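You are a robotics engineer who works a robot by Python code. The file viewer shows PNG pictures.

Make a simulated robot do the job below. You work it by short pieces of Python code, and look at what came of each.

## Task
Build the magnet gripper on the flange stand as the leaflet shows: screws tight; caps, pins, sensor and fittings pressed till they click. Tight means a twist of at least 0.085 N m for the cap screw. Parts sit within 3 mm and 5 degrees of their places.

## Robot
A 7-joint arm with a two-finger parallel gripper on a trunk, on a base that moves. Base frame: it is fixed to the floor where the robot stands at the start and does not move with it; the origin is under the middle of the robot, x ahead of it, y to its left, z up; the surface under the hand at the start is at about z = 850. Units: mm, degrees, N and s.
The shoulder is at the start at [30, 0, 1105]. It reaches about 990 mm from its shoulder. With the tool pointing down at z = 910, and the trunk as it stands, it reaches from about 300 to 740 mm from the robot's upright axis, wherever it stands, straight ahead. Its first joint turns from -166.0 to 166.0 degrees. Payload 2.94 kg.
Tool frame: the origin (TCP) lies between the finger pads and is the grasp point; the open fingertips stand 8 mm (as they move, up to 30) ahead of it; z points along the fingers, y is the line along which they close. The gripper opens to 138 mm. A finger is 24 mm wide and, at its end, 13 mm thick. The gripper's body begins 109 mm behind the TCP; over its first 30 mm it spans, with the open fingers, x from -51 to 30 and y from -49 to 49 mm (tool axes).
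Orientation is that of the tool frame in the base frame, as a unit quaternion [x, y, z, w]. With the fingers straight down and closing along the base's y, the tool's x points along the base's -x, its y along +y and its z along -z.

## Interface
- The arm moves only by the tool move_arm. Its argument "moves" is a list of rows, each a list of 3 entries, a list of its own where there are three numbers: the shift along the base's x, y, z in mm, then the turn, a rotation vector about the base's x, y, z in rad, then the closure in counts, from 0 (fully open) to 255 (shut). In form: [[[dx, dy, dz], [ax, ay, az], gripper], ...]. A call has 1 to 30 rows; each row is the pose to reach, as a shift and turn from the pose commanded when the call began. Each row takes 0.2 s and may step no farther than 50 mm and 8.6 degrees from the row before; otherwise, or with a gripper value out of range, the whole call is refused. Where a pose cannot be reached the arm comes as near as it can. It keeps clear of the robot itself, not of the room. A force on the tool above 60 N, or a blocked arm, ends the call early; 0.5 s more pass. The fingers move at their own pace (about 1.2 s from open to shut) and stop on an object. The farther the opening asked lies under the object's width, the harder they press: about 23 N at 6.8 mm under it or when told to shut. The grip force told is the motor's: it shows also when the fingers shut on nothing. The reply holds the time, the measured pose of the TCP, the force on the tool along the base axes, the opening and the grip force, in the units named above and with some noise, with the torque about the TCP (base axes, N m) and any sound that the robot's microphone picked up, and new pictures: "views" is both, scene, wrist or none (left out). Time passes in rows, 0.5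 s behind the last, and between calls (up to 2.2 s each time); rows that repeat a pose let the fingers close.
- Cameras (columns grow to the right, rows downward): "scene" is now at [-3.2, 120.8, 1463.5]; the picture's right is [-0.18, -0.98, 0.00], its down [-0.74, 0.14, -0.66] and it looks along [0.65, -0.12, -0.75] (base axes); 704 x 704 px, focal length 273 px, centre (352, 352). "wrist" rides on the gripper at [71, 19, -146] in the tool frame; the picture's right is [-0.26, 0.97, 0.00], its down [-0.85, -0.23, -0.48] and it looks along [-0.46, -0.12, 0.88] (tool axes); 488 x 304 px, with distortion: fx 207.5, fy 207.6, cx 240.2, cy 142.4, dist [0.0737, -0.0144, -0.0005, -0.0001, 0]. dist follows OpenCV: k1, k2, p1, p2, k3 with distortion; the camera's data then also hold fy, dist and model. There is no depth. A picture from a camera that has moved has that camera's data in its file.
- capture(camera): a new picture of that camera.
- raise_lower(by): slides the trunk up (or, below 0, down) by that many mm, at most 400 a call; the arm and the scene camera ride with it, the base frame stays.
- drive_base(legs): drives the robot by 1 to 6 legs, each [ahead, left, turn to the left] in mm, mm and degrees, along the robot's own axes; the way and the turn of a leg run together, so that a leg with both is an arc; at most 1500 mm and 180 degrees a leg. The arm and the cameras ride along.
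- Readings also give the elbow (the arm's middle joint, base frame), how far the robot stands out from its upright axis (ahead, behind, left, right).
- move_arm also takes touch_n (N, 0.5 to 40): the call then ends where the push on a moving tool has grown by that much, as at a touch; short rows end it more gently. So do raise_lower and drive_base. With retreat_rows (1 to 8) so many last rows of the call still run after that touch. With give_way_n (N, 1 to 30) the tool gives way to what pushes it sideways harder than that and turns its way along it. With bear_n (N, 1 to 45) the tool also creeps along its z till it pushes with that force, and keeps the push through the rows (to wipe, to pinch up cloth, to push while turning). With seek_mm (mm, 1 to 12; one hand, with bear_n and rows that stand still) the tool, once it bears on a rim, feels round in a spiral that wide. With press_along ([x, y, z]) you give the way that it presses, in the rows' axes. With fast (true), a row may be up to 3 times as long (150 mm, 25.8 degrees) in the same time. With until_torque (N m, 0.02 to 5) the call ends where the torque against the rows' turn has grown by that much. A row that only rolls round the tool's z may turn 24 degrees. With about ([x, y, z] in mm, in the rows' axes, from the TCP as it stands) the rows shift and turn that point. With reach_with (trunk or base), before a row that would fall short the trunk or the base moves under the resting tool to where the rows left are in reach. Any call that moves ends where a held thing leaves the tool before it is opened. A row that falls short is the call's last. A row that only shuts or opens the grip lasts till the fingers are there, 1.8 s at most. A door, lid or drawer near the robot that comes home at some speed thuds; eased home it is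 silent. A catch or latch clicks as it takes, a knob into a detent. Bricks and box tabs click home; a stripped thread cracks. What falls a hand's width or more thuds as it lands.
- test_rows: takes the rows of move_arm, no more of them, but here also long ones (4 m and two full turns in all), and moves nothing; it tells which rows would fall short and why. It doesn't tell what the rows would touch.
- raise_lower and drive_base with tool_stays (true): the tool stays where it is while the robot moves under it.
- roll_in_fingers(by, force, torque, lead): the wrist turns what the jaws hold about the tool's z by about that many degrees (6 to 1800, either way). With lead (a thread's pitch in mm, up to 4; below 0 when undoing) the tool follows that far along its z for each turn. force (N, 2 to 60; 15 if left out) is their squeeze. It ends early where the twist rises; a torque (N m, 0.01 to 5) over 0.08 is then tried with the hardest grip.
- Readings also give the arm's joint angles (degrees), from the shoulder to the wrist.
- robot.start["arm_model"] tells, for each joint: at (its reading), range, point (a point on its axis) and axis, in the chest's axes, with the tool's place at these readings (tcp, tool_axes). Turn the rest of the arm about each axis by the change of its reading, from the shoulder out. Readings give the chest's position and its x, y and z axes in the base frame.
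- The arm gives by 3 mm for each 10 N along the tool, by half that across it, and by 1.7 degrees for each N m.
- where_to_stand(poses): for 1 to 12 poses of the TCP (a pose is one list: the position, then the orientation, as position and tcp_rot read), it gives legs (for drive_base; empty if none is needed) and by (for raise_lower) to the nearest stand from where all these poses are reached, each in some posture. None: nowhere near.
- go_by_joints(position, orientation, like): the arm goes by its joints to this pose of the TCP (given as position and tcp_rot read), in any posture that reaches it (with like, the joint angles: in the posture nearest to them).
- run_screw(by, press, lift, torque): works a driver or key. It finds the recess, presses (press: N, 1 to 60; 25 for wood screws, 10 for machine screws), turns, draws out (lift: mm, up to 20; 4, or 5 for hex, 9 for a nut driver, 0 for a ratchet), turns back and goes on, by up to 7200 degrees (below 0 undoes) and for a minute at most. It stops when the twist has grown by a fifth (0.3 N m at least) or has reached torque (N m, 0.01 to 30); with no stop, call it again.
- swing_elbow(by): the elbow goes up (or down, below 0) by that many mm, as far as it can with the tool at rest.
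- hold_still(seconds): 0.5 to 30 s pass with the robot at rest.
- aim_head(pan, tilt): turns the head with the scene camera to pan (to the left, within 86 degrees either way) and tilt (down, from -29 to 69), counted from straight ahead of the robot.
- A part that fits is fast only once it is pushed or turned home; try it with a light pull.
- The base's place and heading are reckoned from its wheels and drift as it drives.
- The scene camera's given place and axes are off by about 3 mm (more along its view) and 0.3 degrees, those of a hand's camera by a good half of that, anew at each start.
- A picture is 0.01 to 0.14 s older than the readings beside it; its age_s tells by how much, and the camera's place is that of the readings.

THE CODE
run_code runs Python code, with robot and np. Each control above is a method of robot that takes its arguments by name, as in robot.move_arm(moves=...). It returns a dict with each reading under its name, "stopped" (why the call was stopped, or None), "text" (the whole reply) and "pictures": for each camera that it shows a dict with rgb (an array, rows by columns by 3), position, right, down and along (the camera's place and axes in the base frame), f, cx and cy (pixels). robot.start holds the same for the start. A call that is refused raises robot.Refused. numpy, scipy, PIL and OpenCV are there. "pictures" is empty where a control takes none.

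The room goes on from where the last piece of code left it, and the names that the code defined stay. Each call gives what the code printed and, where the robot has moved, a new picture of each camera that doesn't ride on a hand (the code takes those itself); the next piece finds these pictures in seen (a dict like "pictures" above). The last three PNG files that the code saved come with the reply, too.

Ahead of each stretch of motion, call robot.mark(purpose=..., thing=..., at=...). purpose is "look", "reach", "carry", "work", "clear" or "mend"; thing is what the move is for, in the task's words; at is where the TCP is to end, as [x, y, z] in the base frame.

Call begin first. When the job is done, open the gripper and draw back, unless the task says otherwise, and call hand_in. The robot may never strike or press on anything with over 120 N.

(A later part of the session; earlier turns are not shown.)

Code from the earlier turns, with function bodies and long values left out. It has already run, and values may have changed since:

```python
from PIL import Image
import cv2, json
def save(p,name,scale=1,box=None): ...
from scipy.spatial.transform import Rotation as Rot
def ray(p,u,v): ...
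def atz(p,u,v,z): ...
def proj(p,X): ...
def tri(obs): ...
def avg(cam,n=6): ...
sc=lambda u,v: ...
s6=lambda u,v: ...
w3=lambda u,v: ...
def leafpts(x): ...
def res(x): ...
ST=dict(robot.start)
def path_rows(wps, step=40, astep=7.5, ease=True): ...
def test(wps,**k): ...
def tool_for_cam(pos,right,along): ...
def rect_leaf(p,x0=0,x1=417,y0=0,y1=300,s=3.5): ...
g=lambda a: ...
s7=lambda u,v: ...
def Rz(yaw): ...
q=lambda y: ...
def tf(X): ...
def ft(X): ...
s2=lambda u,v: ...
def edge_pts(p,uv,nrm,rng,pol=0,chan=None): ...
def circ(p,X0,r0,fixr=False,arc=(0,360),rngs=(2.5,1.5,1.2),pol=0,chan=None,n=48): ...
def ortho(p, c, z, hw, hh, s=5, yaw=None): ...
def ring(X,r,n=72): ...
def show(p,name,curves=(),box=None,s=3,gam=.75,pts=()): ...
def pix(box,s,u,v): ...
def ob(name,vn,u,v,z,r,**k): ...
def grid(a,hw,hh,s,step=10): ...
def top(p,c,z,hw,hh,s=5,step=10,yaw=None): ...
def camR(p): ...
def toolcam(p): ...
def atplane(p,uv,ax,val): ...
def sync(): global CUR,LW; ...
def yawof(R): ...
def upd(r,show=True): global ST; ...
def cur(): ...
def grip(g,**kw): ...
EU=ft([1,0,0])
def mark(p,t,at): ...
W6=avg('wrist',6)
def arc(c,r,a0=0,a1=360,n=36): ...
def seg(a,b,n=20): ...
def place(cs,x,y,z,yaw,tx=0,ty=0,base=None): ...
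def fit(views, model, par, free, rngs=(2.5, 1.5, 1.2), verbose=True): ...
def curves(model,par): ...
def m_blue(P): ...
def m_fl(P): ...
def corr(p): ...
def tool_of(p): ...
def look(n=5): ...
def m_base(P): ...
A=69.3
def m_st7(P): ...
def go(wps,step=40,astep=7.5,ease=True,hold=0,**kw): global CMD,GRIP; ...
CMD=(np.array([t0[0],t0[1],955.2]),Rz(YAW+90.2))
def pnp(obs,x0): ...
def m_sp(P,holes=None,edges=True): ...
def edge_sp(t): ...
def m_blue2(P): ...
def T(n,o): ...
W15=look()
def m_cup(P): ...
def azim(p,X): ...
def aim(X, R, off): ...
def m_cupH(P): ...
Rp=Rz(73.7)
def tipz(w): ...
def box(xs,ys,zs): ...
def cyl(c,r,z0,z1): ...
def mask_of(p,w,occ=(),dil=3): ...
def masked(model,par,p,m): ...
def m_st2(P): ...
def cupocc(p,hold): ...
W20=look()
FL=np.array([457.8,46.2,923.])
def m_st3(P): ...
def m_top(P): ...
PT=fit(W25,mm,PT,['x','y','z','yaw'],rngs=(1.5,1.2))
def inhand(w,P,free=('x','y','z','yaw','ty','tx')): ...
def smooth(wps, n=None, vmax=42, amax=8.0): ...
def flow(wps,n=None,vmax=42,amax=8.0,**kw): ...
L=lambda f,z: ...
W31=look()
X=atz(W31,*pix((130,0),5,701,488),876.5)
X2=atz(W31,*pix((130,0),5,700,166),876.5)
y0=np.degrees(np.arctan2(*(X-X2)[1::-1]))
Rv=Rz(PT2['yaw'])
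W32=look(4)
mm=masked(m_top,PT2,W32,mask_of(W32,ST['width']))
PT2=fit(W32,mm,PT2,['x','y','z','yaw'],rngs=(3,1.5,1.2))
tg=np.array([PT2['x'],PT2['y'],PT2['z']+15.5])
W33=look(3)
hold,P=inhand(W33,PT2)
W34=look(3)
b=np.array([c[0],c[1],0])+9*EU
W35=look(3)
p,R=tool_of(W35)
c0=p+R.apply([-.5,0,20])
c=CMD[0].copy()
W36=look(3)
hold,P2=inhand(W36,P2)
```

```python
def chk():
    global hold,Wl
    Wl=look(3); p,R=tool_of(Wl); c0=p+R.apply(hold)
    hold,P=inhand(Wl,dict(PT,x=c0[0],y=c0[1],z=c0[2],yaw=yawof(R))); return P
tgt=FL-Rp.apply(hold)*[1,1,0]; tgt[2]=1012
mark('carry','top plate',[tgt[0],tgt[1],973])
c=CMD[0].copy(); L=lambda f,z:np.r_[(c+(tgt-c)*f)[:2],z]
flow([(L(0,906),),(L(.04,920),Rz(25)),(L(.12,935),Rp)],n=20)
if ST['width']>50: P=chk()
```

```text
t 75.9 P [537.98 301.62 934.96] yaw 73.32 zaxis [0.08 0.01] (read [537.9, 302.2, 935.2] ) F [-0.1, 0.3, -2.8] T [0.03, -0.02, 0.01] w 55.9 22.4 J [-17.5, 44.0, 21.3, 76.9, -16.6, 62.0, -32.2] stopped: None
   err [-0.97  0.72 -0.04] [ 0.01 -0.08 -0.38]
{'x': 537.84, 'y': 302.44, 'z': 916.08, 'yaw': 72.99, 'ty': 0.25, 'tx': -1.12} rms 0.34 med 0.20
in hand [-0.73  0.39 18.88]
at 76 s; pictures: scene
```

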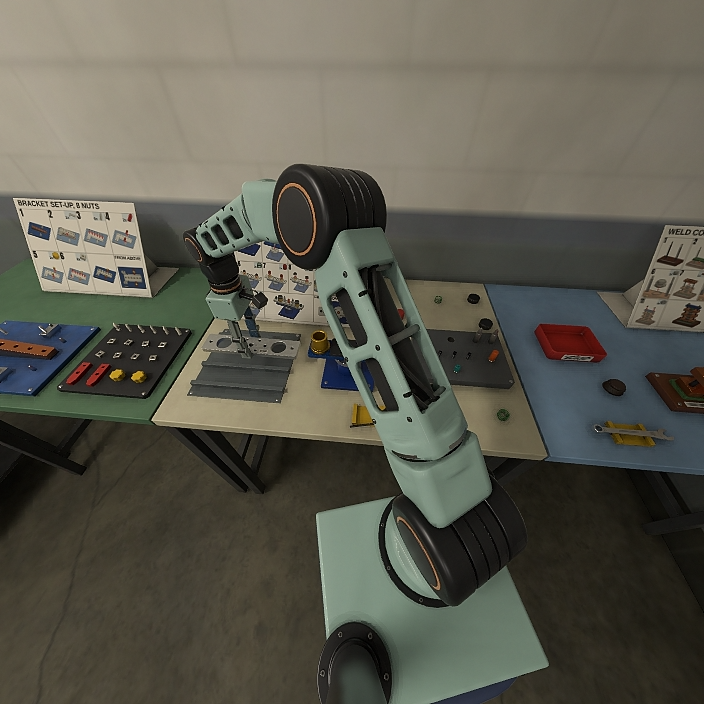

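```python
flow([(L(.16,1016),)],n=14)
assert ST['width']>50
P=chk()
assert abs(hold[2]-18.9)<.6
tgt=FL-Rp.apply(hold)*[1,1,0]; tgt[2]=1012
flow([(tgt,Rz(74.0))],n=24)
assert ST['width']>50
P=chk(); W37=Wl
show(W37,'w.png',box=(130,0,340,240),s=5,gam=.8)
```

```text
t 79.1 P [ 533.8   289.58 1015.21] yaw 73.64 zaxis [ 0.19 -0.01] (read [535.5, 290.3, 1015.9] ) F [-0.5, 0.4, -3.5] T [0.01, -0.04, 0.04] w 55.9 23.2 J [-16.1, 37.9, 22.7, 73.7, -14.5, 71.0, -34.6] stopped: None
   err [-1.47  0.29 -0.79] [-0.01 -0.19 -0.06]
{'x': 533.62, 'y': 290.41, 'z': 996.6, 'yaw': 73.28, 'ty': 0.27, 'tx': -1.25} rms 0.38 med 0.21
in hand [-0.73  0.47 18.61]
t 84.1 P [ 457.04   46.92 1013.35] yaw 73.66 zaxis [0.09 0.08] (read [457.1, 47.0, 1012.4] ) F [0.1, 0.3, -3.7] T [0.04, -0.03, 0.01] w 55.9 22.4 J [11.3, 14.2, 20.0, 109.6, -5.6, 57.1, -62.5] stopped: None
   err [-1.    1.56  1.35] [ 0.08 -0.09 -0.34]
{'x': 456.87, 'y': 47.83, 'z': 994.73, 'yaw': 73.23, 'ty': 0.31, 'tx': -1.19} rms 0.36 med 0.23
in hand [-0.79  0.44 18.62]
at 84 s; pictures: scene, w.png
```

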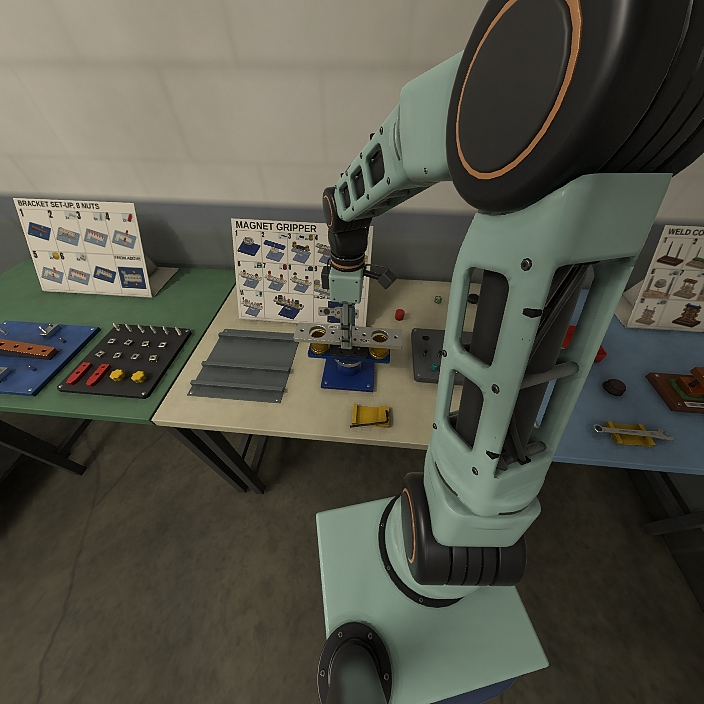

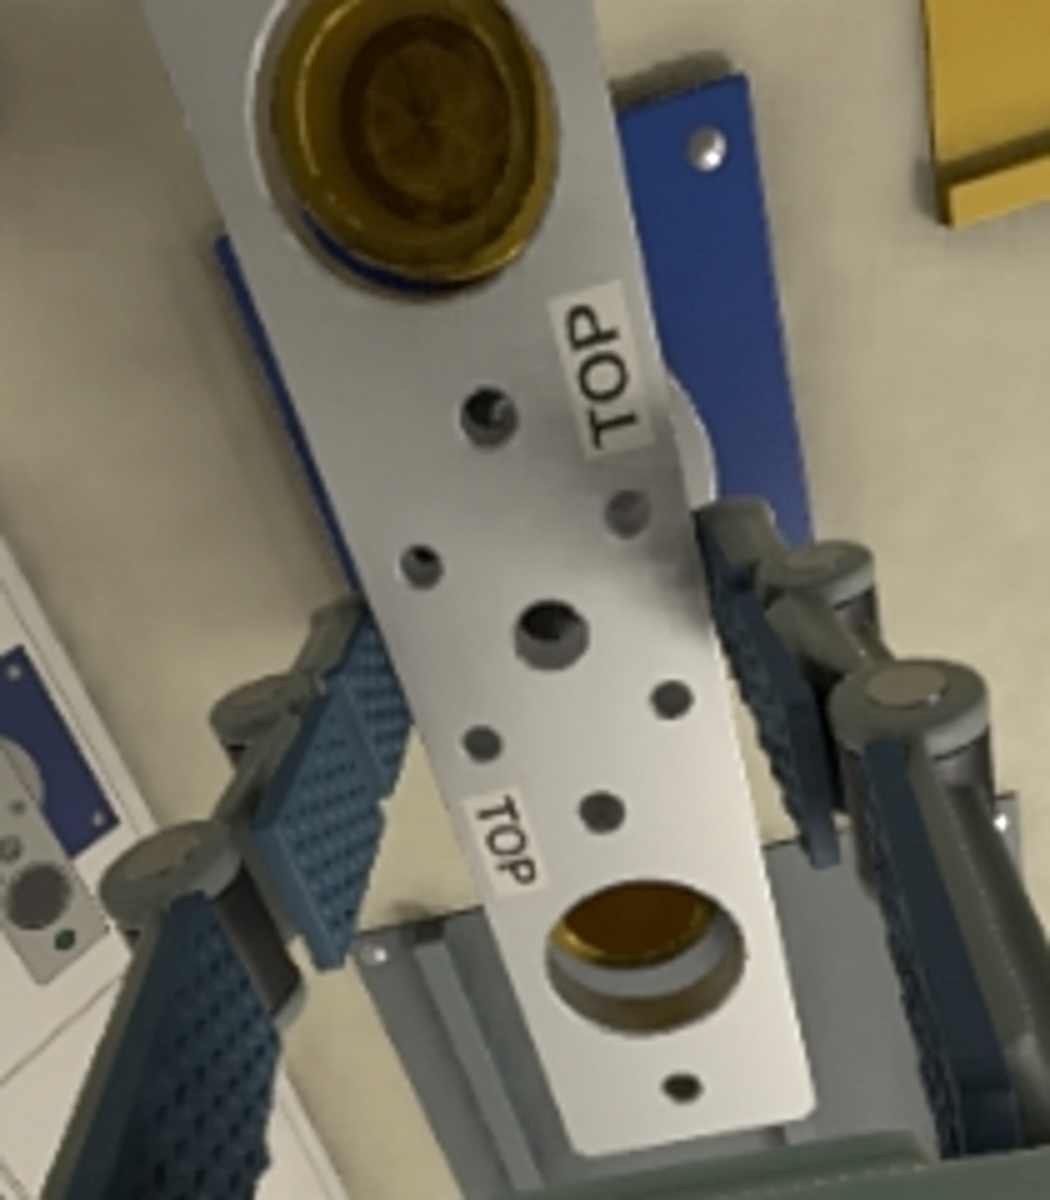

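```python
def m_cups(P):
    cs=[arc((-76,0,0),15.8,-130,130,40),arc((-76,0,0),19.9,-100,-10,14),arc((76,0,0),19.9,-40,40,20)]
    return place(cs,P['x'],P['y'],P['z'],P['yaw'])
def m_st7(P):
    cs=[seg((-A,15,0),(-A,-66,0)),seg((-66,-A,0),(-38,-A,0),12),seg((A,-66,0),(A,10,0))]
    return place(cs,P['x'],P['y'],P['z'],P['yaw'])
Q=fit(W37,m_cups,dict(x=457,y=46.5,z=974.8,yaw=73.6),['x','y','yaw'],rngs=(2.5,1.5,1.2))
Qb=fit(W37,m_st7,dict(x=457,y=46.5,z=860,yaw=-16.3),['x','y','yaw'],rngs=(2.5,1.5,1.2))
print(P['x'],P['y'],P['yaw'])
show(W37,'w.png',curves(m_cups,Q)+curves(m_st7,Qb),box=(160,0,300,220),s=6,gam=.6)
```

```text
{'x': 458.14, 'y': 46.06, 'yaw': 73.27} rms 0.46 med 0.40
{'x': 457.59, 'y': 44.83, 'yaw': -16.3} rms 0.24 med 0.11
456.8703878705012 47.826030734211265 73.23134441129817
at 84 s; pictures: w.png
```

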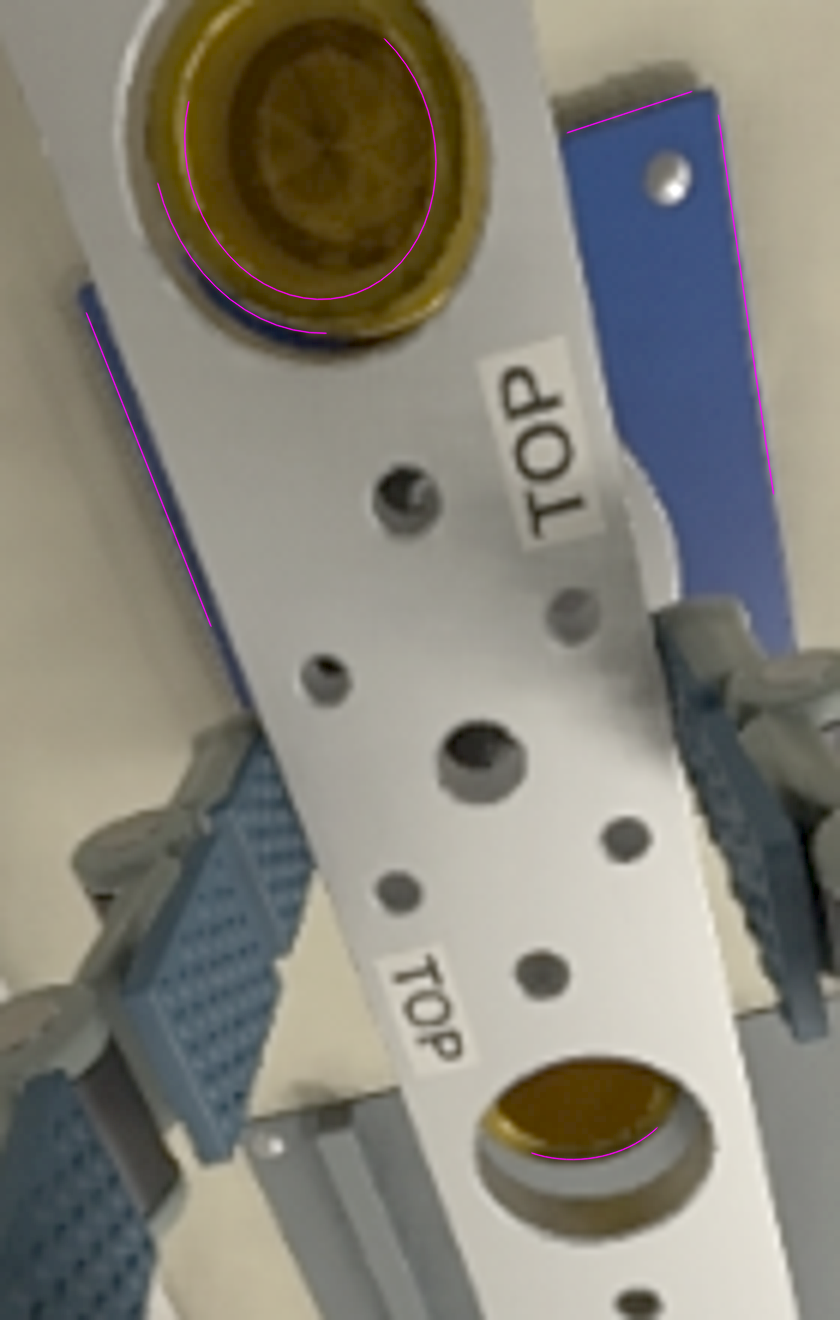

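```python
t0=np.array([CMD[0][0]+.1,CMD[0][1]-.5,0])
r=go([(t0+[0,0,1008],),(t0+[0,0,967],)],touch_n=7,step=5)
P=chk(); W38=Wl
show(W38,'w.png',box=(130,0,340,240),s=5,gam=.8)
```

```text
t 85.3 P [ 456.73   45.52 1007.99] yaw 73.77 zaxis [0.06 0.04] (read [457.1, 46.4, 1008.1] ) F [0.9, 0.9, -1.8] T [0.02, 0.01, 0.02] w 55.9 23.0 J [11.1, 14.7, 19.9, 109.9, -5.8, 56.4, -62.3] stopped: stopped in row 3: the force on the tool changed by as much as was asked; the commanded pose now lies on the row's line, as far along as the tool got
   stopped in row 3 the force on the tool changed by as much as was asked; the commanded pose now lies on the row's line, as far along as the tool got
   err [-1.41  0.64 -0.12] [ 0.04 -0.06 -0.23]
{'x': 456.65, 'y': 46.44, 'z': 989.11, 'yaw': 73.4, 'ty': 0.15, 'tx': -1.06} rms 0.36 med 0.20
in hand [-0.84  0.35 18.88]
at 85 s; pictures: scene, w.png
```

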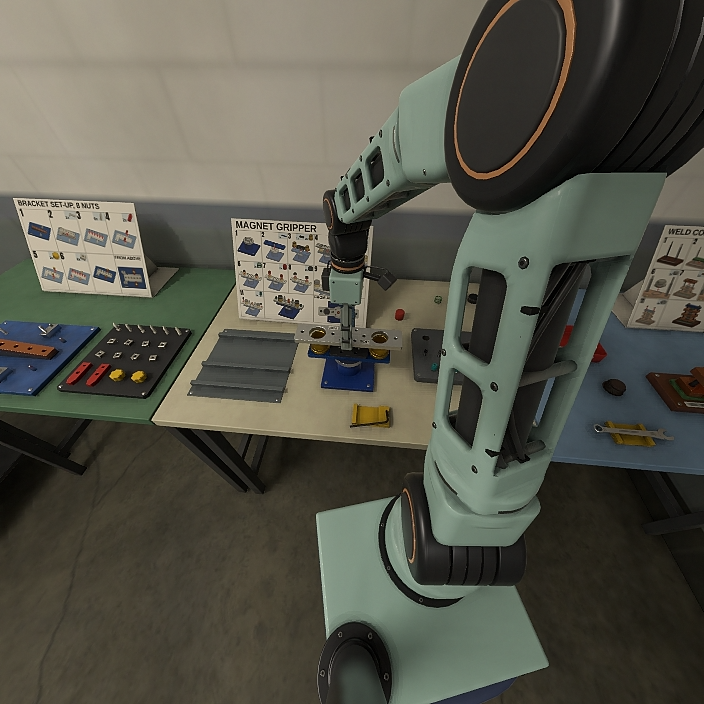

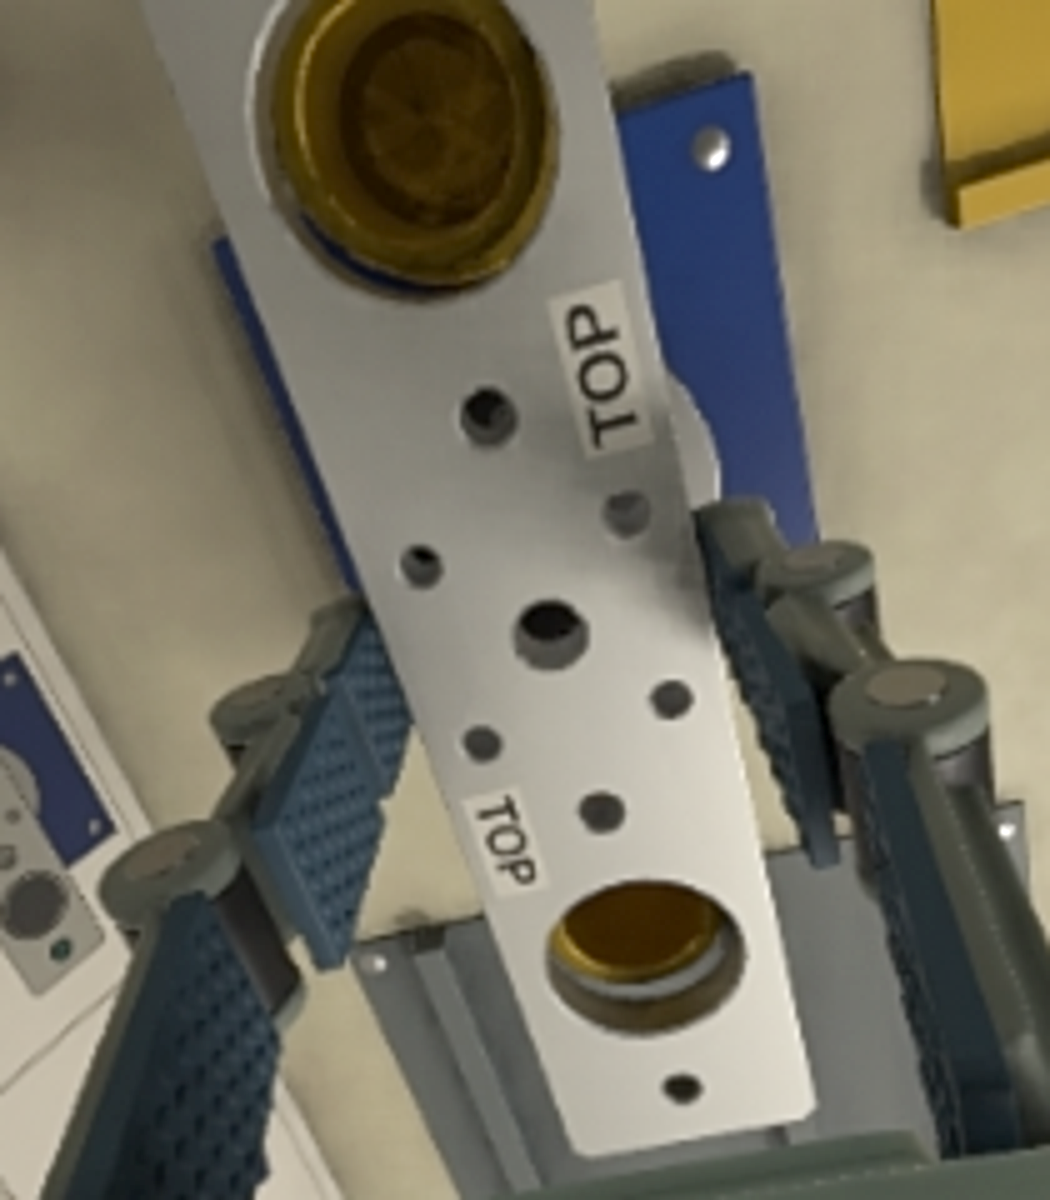

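```python
def m_cups(P):
    cs=[arc((-76,0,0),15.8,-130,130,40),arc((-76,0,0),19.9,-70,-5,14),arc((76,0,0),19.9,-60,45,30)]
    return place(cs,P['x'],P['y'],P['z'],P['yaw'])
Q=fit(W38,m_cups,dict(x=457.8,y=46,z=974.8,yaw=73.6),['x','y','yaw'],rngs=(2.,1.2))
Qb=fit(W38,m_st7,dict(x=457,y=46.5,z=860,yaw=-16.3),['x','y','yaw'],rngs=(2.5,1.5,1.2))
hl=[c[0] for c in place([arc((s*76,0,-12),20.3) for s in(-1,1)],P['x'],P['y'],P['z'],P['yaw'])]
a=show(W38,None,curves(m_cups,Q)[:2]+hl[:1],box=(175,0,255,70),s=10,gam=.6)
b=show(W38,None,curves(m_cups,Q)[2:]+hl[1:],box=(230,170,290,216),s=15,gam=.6)
save(np.hstack([a[:690],b]),'w.png')
```

```text
{'x': 457.56, 'y': 44.87, 'yaw': 73.17} rms 0.47 med 0.23
{'x': 456.77, 'y': 43.91, 'yaw': -16.13} rms 0.29 med 0.16
at 85 s; pictures: w.png
```

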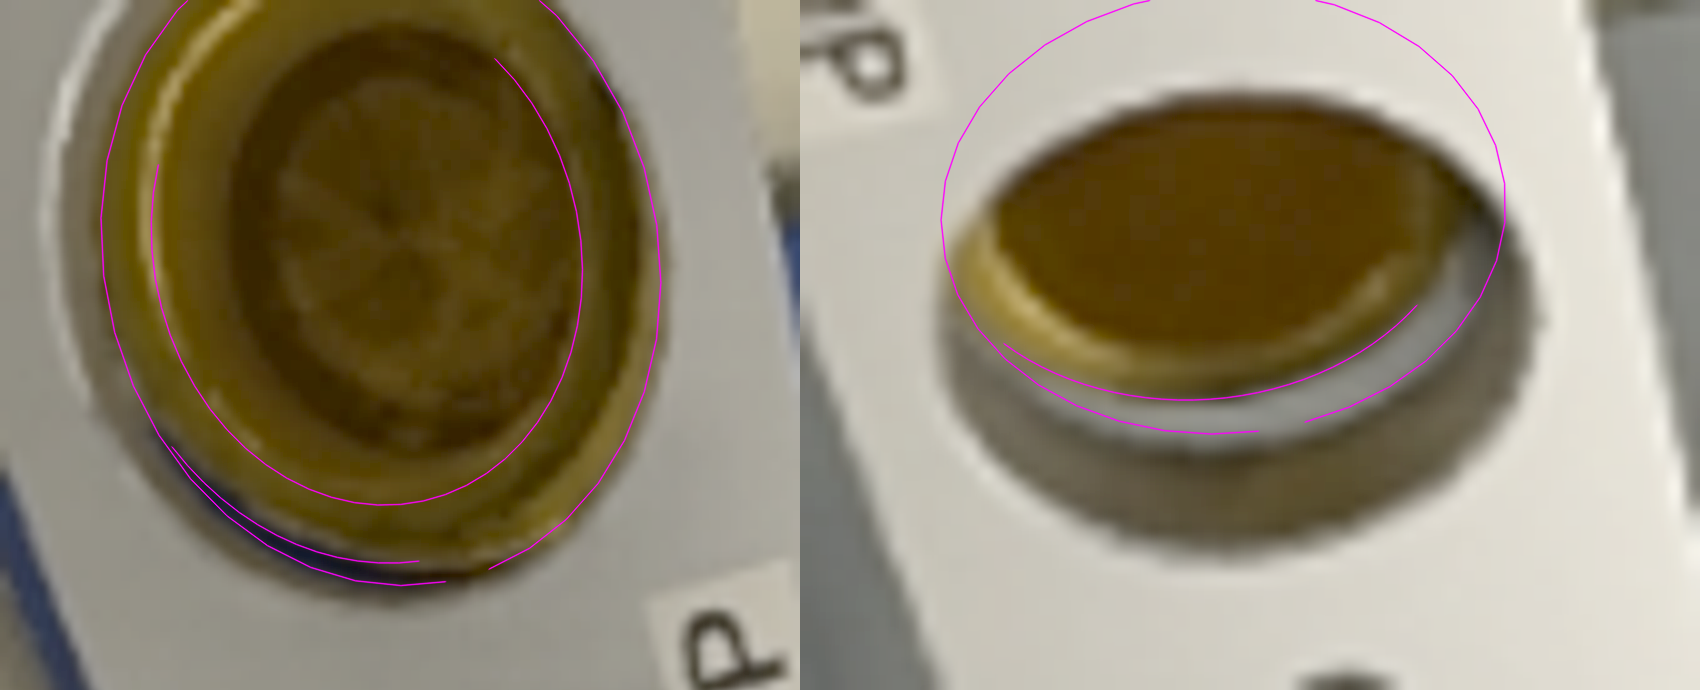

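```python
t0=np.array([CMD[0][0]+.5,CMD[0][1]-1.5,0])
r=go([(t0+[0,0,1008.7],Rz(73.85)),(t0+[0,0,1008],),(t0+[0,0,1003],),(t0+[0,0,967],)],touch_n=8,step=5)
P=chk(); W39=Wl
show(W39,'w.png',box=(130,0,340,240),s=5,gam=.8)
```

```text
t 88.0 P [457.06  43.73 973.99] yaw 73.77 zaxis [-0.01  0.09] (read [456.4, 43.9, 972.5] ) F [-0.6, -0.7, -2.9] T [0.02, 0.03, -0.02] w 55.9 23.1 J [10.7, 17.5, 19.2, 112.4, -7.2, 51.2, -61.5] stopped: stopped in row 11: the force on the tool changed by as much as was asked; the commanded pose now lies on the row's line, as far along as the tool got
   stopped in row 11 the force on the tool changed by as much as was asked; the commanded pose now lies on the row's line, as far along as the tool got
   err [-1.58  0.35  0.  ] [ 0.09  0.01 -0.08]
{'x': 456.87, 'y': 44.5, 'z': 955.7, 'yaw': 73.35, 'ty': 0.34, 'tx': -0.86} rms 0.35 med 0.20
in hand [-0.67  0.39 18.3 ]
at 88 s; pictures: scene, w.png
```

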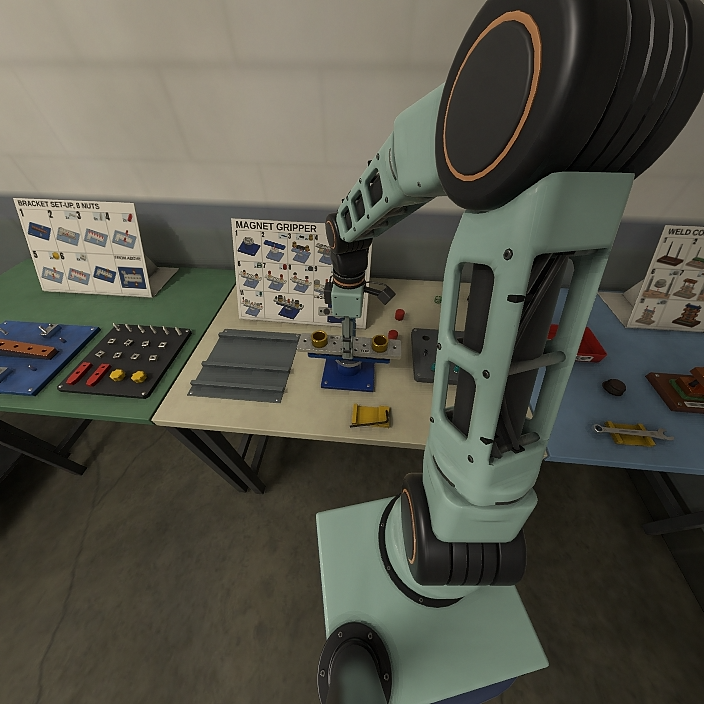

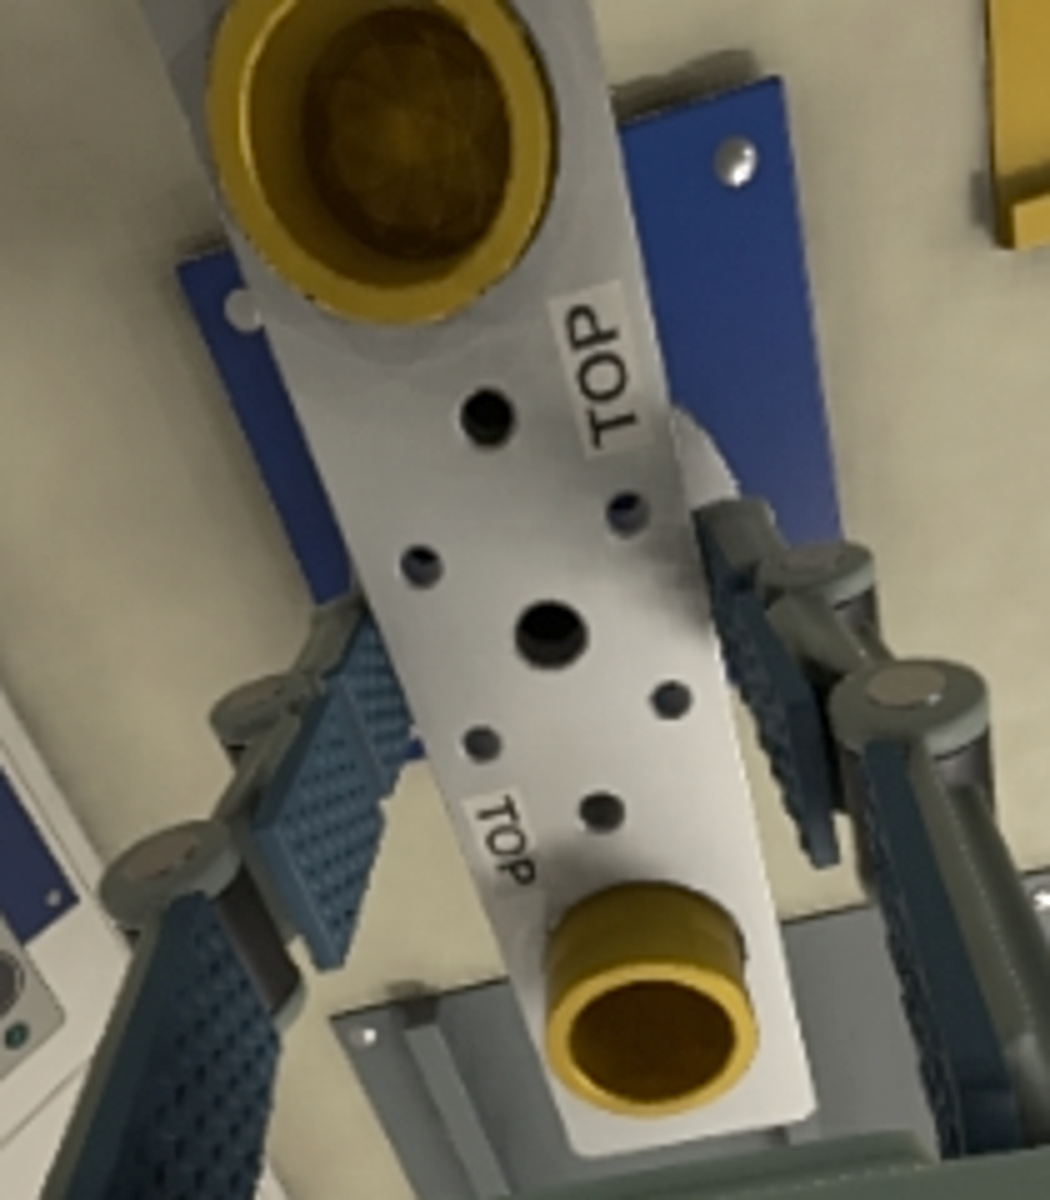

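```python
mark('clear','top plate',CMD[0]+[0,0,40])
go([(CMD[0]+[0,0,-1.3],None,255),(CMD[0]+[0,0,-1.3],None,128)],hold=1)
W40=look(4)
def topfit(w,free=('x','y','z','yaw'),occ=(),P0=None,rngs=(3,1.5,1.2),**k):
    P0=dict(P0 or TOP,**k); c=np.array([P0['x'],P0['y'],0]); e=Rz(P0['yaw']-90).apply([0,1,0])
    o=[cyl(c+s*76*e,20.5,P0['z'],P0['z']+CUPH) for s in(-1,1)]+list(occ)
    mm=masked(m_top,P0,w,mask_of(w,ST['width'],o)); return fit(w,mm,P0,list(free),rngs=rngs),mm
CUPH=22
TOP=dict(PT,x=457.3,y=45,z=954,yaw=73.4,cups=0)
TOP,mm=topfit(W40,('x','y','z','yaw','tx','ty'))
TOP,mm=topfit(W40,tx=0,ty=0)
SC=[atz(W15,*w3(897,281),890),atz(W15,*w3(881,161),890),atz(W20,*w3(922,290),890),atz(W20,*w3(907,163),890)]; print(SC)
c=CMD[0].copy(); hov=SC[0]+[0,0,50]
mark('reach','cap screw',SC[0]+[0,0,25])
L=lambda f,z:np.r_[(c+(hov-c)*f)[:2],z]
flow([(L(0,1000),None,128),(L(.12,1018),None,128),(L(.6,1016),None,205),(L(.95,975),),(hov,Rp)])
W41=look()
show(W41,'w.png',box=(180,50,300,170),s=9,gam=.7)
show(W40,'w0.png',curves(mm,TOP),box=(130,0,340,240),s=4,gam=.8)
```

```text
t 88.9 P [457.57  45.12 973.35] yaw 73.76 zaxis [-0.01  0.05] (read [458.0, 43.6, 972.3] ) F [0.5, 0.1, 0.6] T [0.0, -0.01, 0.02] w 68.8 0.0 J [10.7, 17.6, 19.2, 112.4, -7.2, 51.0, -61.4] stopped: None
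   mean force [-0.61, -0.05, 0.02]
   err [-1.07  1.75  0.66] [ 0.05  0.01 -0.09]
{'x': 457.49, 'y': 45.99, 'z': 955.65, 'yaw': 73.3, 'tx': -0.56, 'ty': 0.2} rms 0.28 med 0.18
{'x': 457.6, 'y': 46.13, 'z': 955.16, 'yaw': 73.32} rms 0.27 med 0.18
[array([ 452.92, -170.39,  890.  ]), array([ 441.78, -209.24,  890.  ]), array([ 430.73, -246.22,  890.  ]), array([ 419.66, -285.41,  890.  ])]
t 91.4 P [ 453.81 -169.46  938.06] yaw 73.69 zaxis [-0.26  0.12] (read [453.4, -169.1, 940.1] ) F [-1.3, -0.1, 0.3] T [-0.01, 0.0, -0.03] w 26.9 0.0 J [30.2, 23.8, 10.1, 108.8, -5.4, 48.2, -91.1] stopped: None
   err [ 0.9   0.94 -1.94] [ 0.12  0.26 -0.01]
at 91 s; pictures: scene, w.png, w0.png
```

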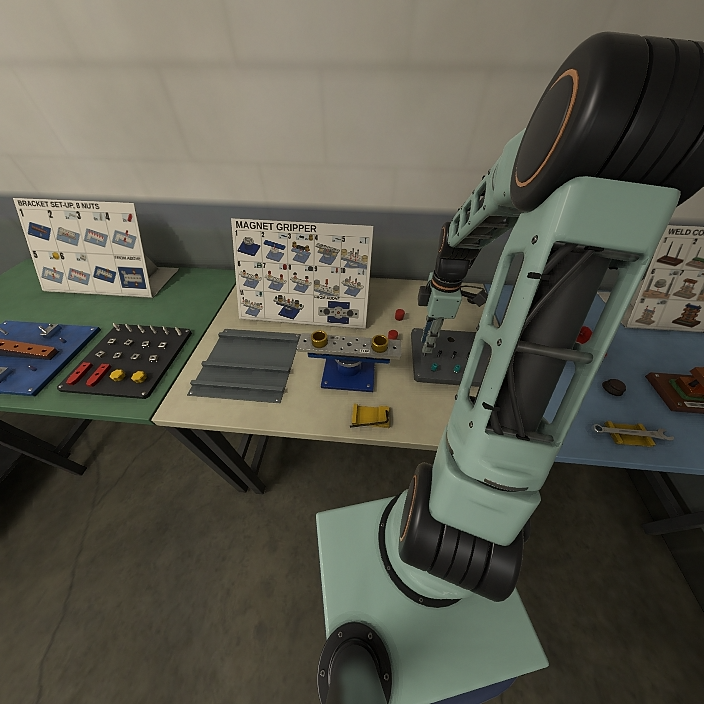

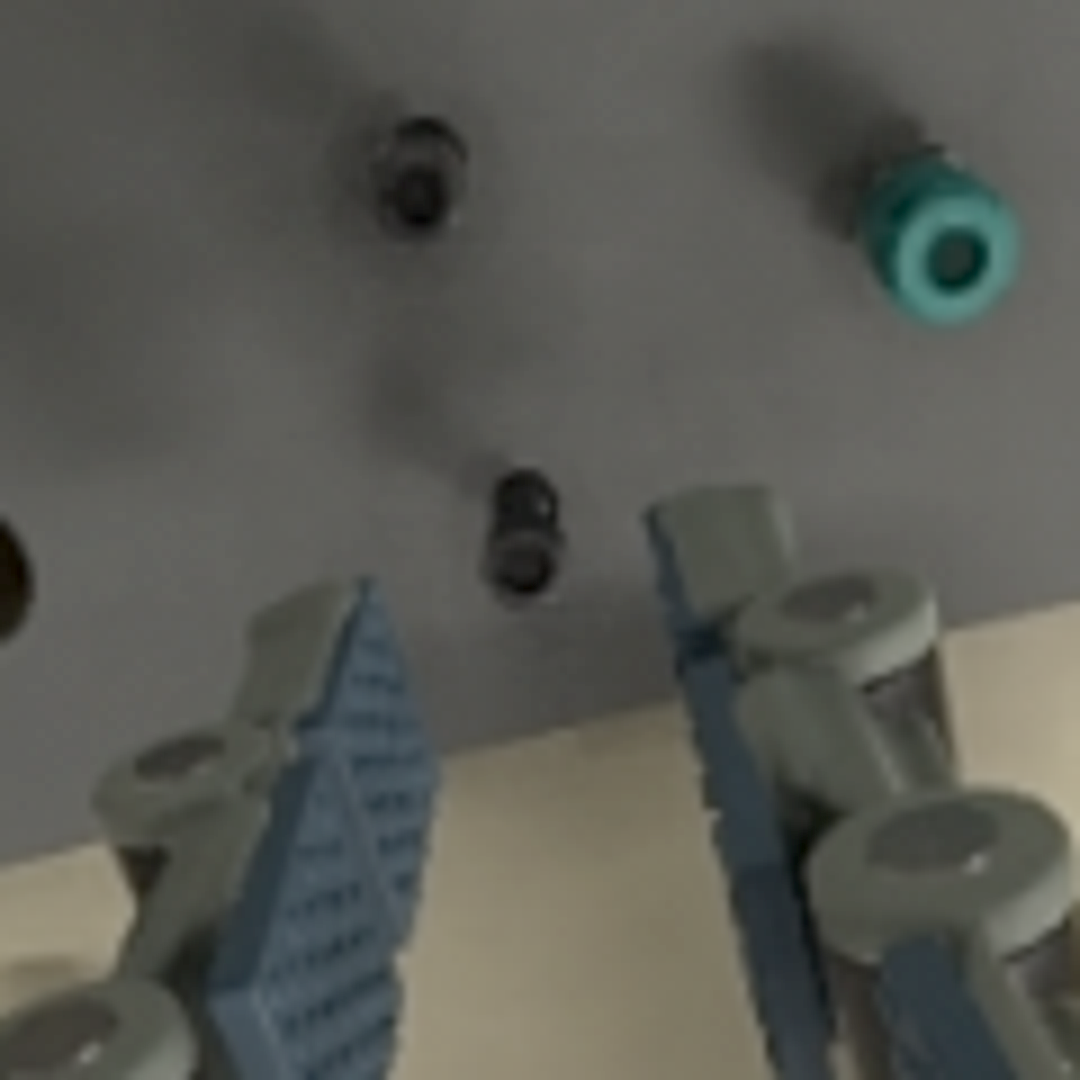

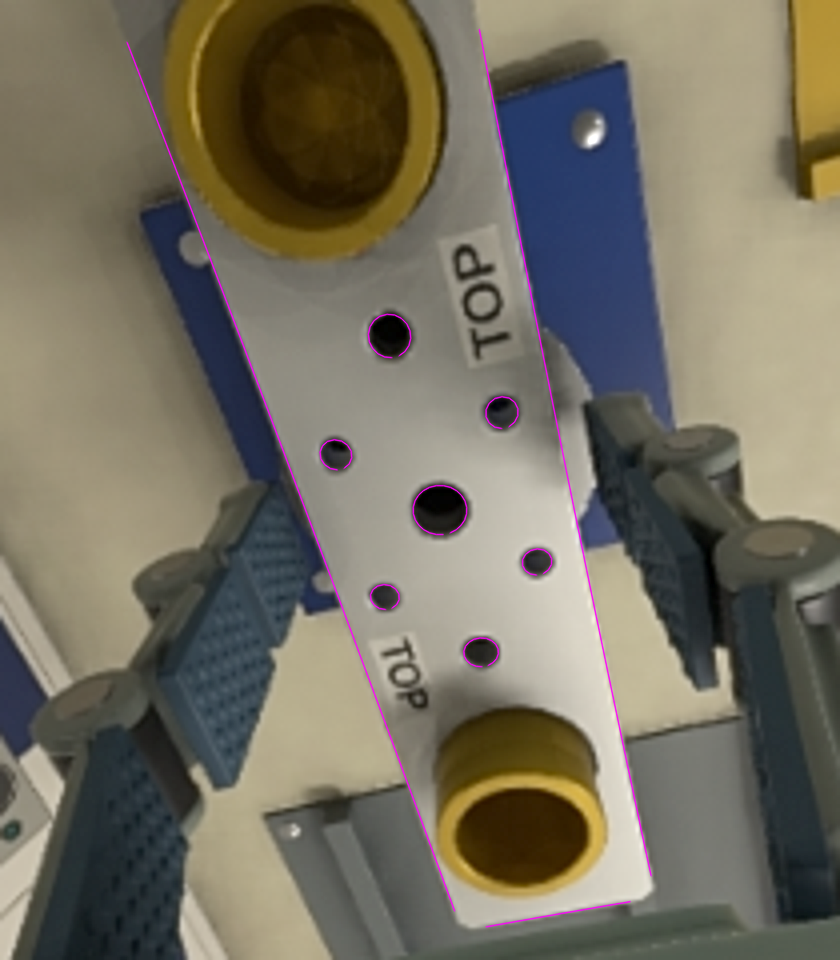

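```python
def showc(p,name,curves=(),box=None,s=9,pts=(),lo=1,hi=99):
    a=np.array(Image.fromarray(p['rgb']).crop(box).resize(((box[2]-box[0])*s,(box[3]-box[1])*s),Image.BICUBIC)).astype(float)
    l,h=np.percentile(a,lo),np.percentile(a,hi); a=(np.clip((a-l)/(h-l),0,1)**.7*255).astype(np.uint8)
    cv=lambda C:(proj(p,C)+.5-np.array(box[:2]))*s-.5
    for C in curves: cv2.polylines(a,[np.round(cv(C)*16).astype(np.int32)],False,(255,0,255),1,cv2.LINE_AA,4)
    for X in pts: cv2.drawMarker(a,tuple(int(round(t)) for t in cv(X)[0]),(0,255,0),cv2.MARKER_CROSS,9,1)
    if name: Image.fromarray(a).save(name)
    return a
def around(p,X,hw,hh=None):
    u,v=np.round(proj(p,X)[0]).astype(int); hh=hh or hw; return (u-hw,v-hh,u+hw,v+hh)
W41=look(12)
X=atz(W41,*pix((180,50),9,523,565),890.5); print(X)
X2=atz(W41,*pix((180,50),9,418,195),890.5); print(X2,np.linalg.norm(X-X2))
cs=lambda X:[ring(X,5),ring(X-[0,0,6],5),ring(X-[0,0,21],3.2)]
a=showc(W41,None,box=around(W41,X,12,16),s=20); b=showc(W41,None,cs(X),box=around(W41,X,12,16),s=20)
c=showc(W6,None,cs(X),box=around(W6,X-[0,0,10],12,16),s=20)
save(np.hstack([a,b,c]),'w.png')
```

```text
[ 453.84 -171.56  890.5 ]
[ 442.49 -209.38  890.5 ] 39.48355311856414
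at 91 s; pictures: w.png
```

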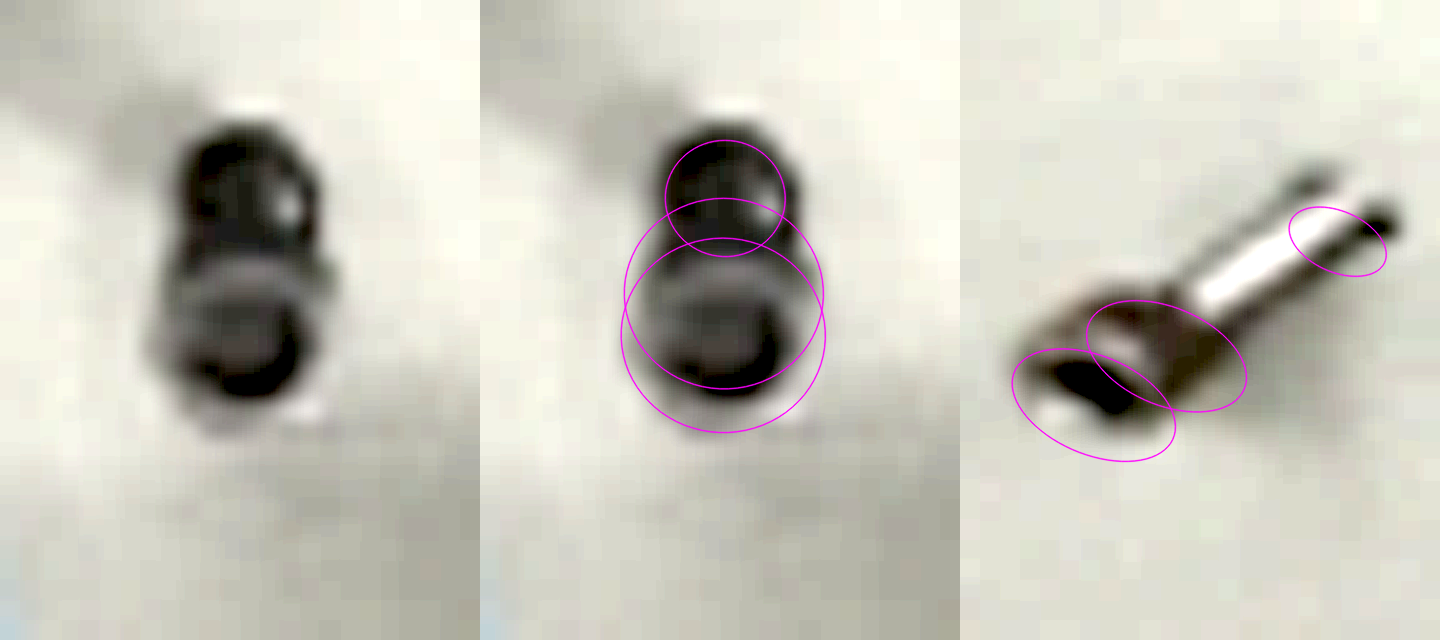

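```python
tg=np.array([453.8,-171.3,917.5])
flow([(tg,)],n=4)
grip(255)
W42=look(6); print(ST['width']); assert 6<ST['width']<12
def hole_of(a,b,P=None):
    P=P or TOP; return np.array([P['x'],P['y'],P['z']])+Rot.from_euler('z',P['yaw'],degrees=True).apply([a,b,0])
HA,HB=17.68,-17.68
h=hole_of(HA,HB); print(h,tf(h-FL))
tgt=h+[0,0,26.5+46+8]
mark('carry','cap screw',h+[0,0,38])
c=CMD[0].copy(); L=lambda f,z:np.r_[(c+(tgt-c)*f)[:2],z]
flow([(L(0,945),),(L(.03,985),),(L(.25,1050),),(L(.55,1060),),(L(.9,1050),),(tgt,Rp)],vmax=32)
W43=look(8)
show(W43,'w.png',box=(170,40,310,170),s=8,gam=.8)
showc(W42,'w0.png',box=(205,80,275,150),s=12)
```

```text
t 92.6 P [ 452.65 -170.04  917.09] yaw 73.81 zaxis [-0.15  0.17] (read [452.3, -170.3, 918.0] ) F [0.6, -0.1, -0.5] T [0.0, 0.02, -0.04] w 26.9 0.0 J [29.9, 26.2, 9.8, 109.5, -6.0, 45.1, -90.7] stopped: None
   err [-1.15  1.26 -0.41] [0.17 0.15 0.11]
t 93.3 P [ 452.74 -170.03  916.99] yaw 73.82 zaxis [-0.15  0.17] (read [452.4, -170.4, 917.9] ) F [-0.8, -0.5, -0.9] T [-0.01, -0.04, 0.01] w 9.7 22.6 J [29.9, 26.2, 9.8, 109.5, -6.0, 45.0, -90.7] stopped: None
   mean force [-0.27, 0.21, -0.25]
   err [-1.06  1.27 -0.51] [0.17 0.15 0.12]
9.7
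[479.61  57.99 955.16] [17.58 17.48 32.16]
t 96.4 P [ 479.15   59.07 1034.76] yaw 73.81 zaxis [-0.31  0.05] (read [479.5, 59.8, 1034.1] ) F [-0.8, 0.2, -0.4] T [-0.03, 0.02, -0.03] w 9.7 23.4 J [9.2, 16.4, 19.9, 102.6, -6.0, 62.2, -61.0] stopped: None
   err [-0.46  1.08 -0.9 ] [0.05 0.31 0.11]
at 96 s; pictures: scene, w.png, w0.png
```

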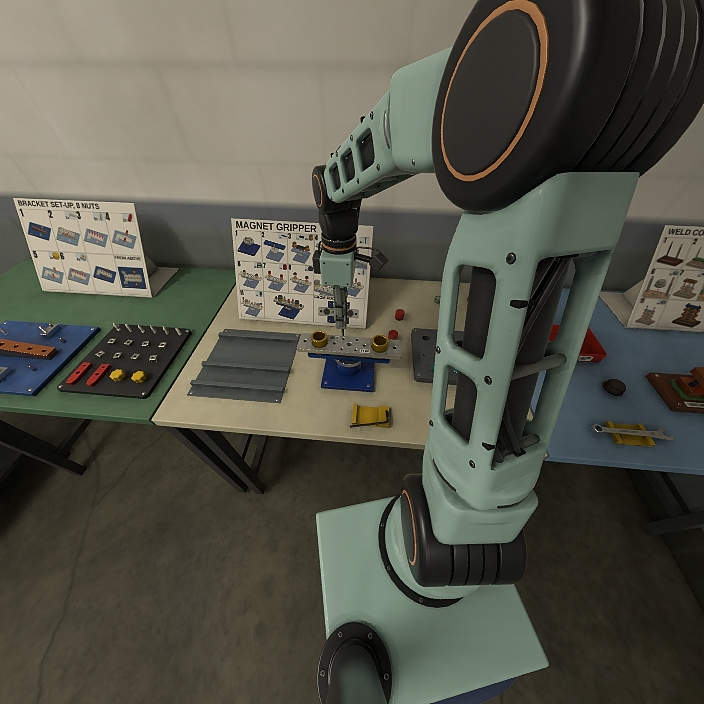

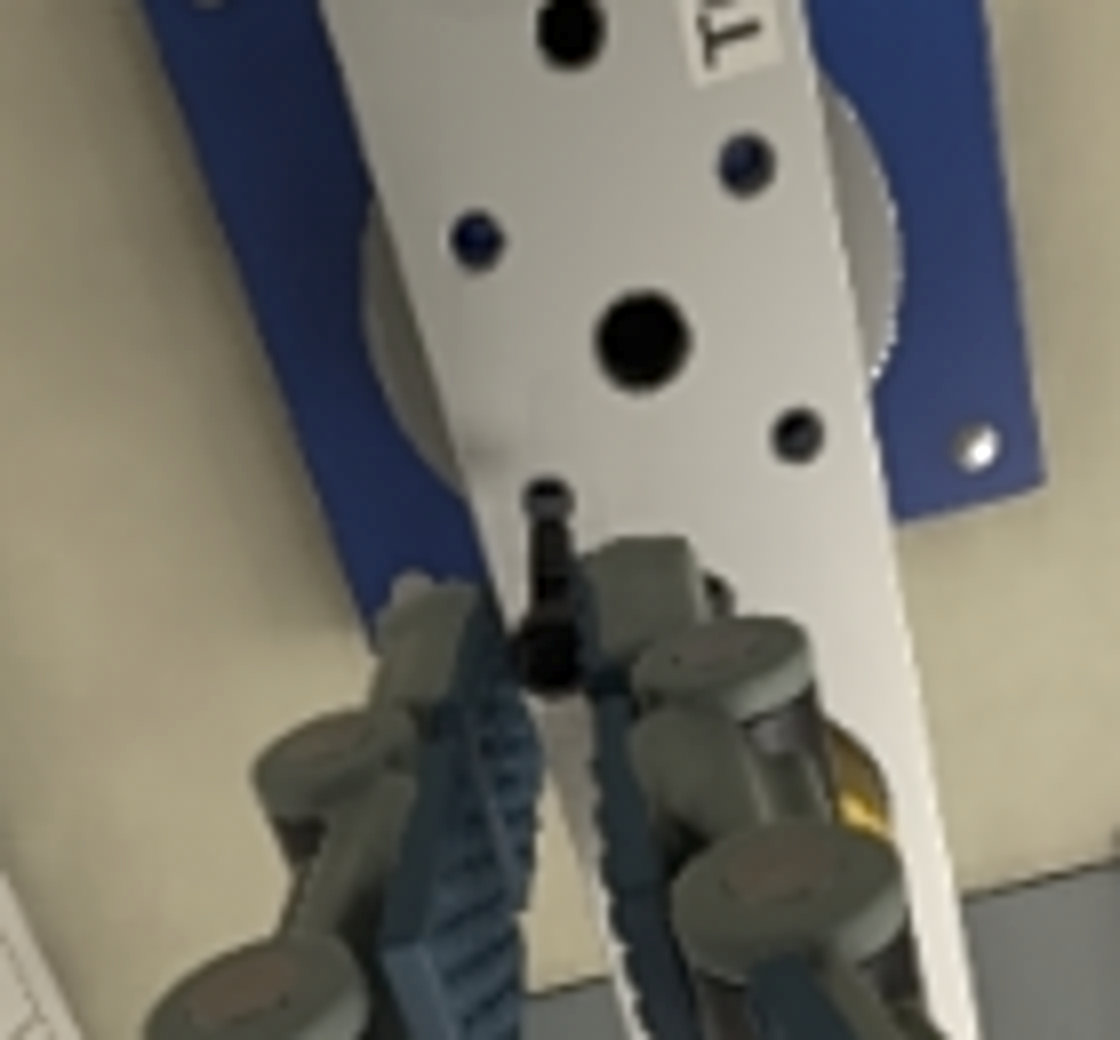

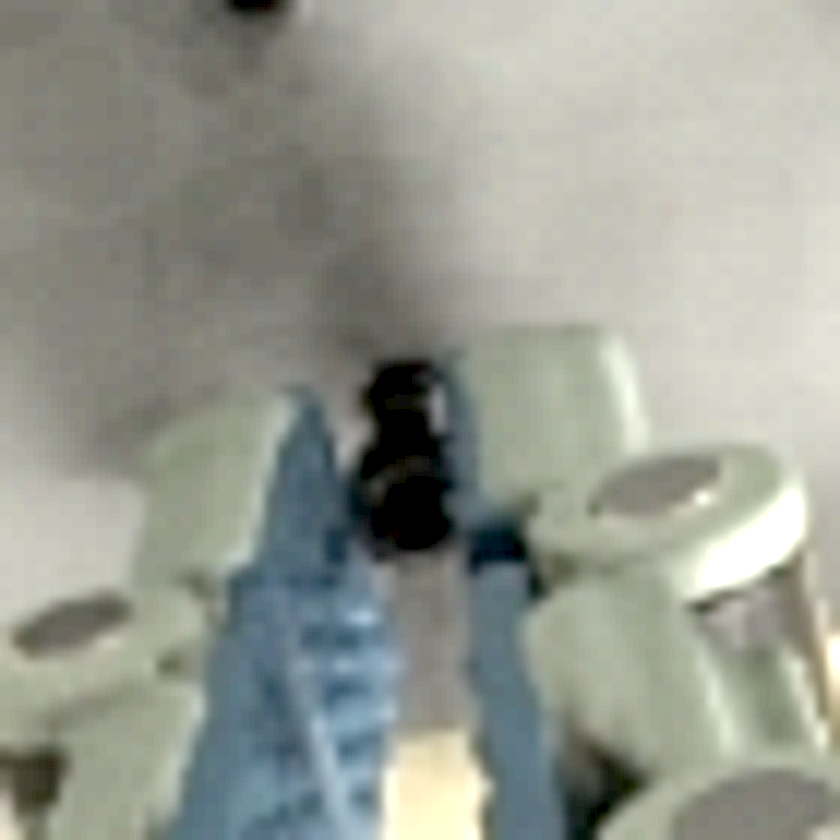

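```python
def tring(p,c,r):
    tp,R=tool_of(p); return tp+R.apply(ring(c,r))
def tocc(p,parts):
    return [np.vstack([tring(p,[0,0,z0],r),tring(p,[0,0,z1],r)]) for r,z0,z1 in parts]
SCR=[(5.5,25,33),(4,33,76)]
Q,mm=topfit(W43,occ=tocc(W43,SCR))
Q,mm=topfit(W43,('x','y','yaw'),occ=tocc(W43,SCR),z=955.2)
p,R=tool_of(W43); h=hole_of(HA,HB,Q); print('hole in tool',R.inv().apply(h-p))
B=around(W43,p+R.apply([0,0,50]),12,22)
a=showc(W43,None,box=B,s=22); b=showc(W43,None,[tring(W43,[0,0,26],5),tring(W43,[0,0,32],5),tring(W43,[0,0,67],3),ring(h,3.3)],box=B,s=22)
save(np.hstack([a,b]),'w.png')
```

```text
{'x': 456.94, 'y': 45.11, 'z': 955.74, 'yaw': 73.36} rms 0.25 med 0.15
{'x': 456.97, 'y': 45.23, 'yaw': 73.36} rms 0.24 med 0.17
hole in tool [ 1.89 -0.81 79.55]
at 96 s; pictures: w.png
```

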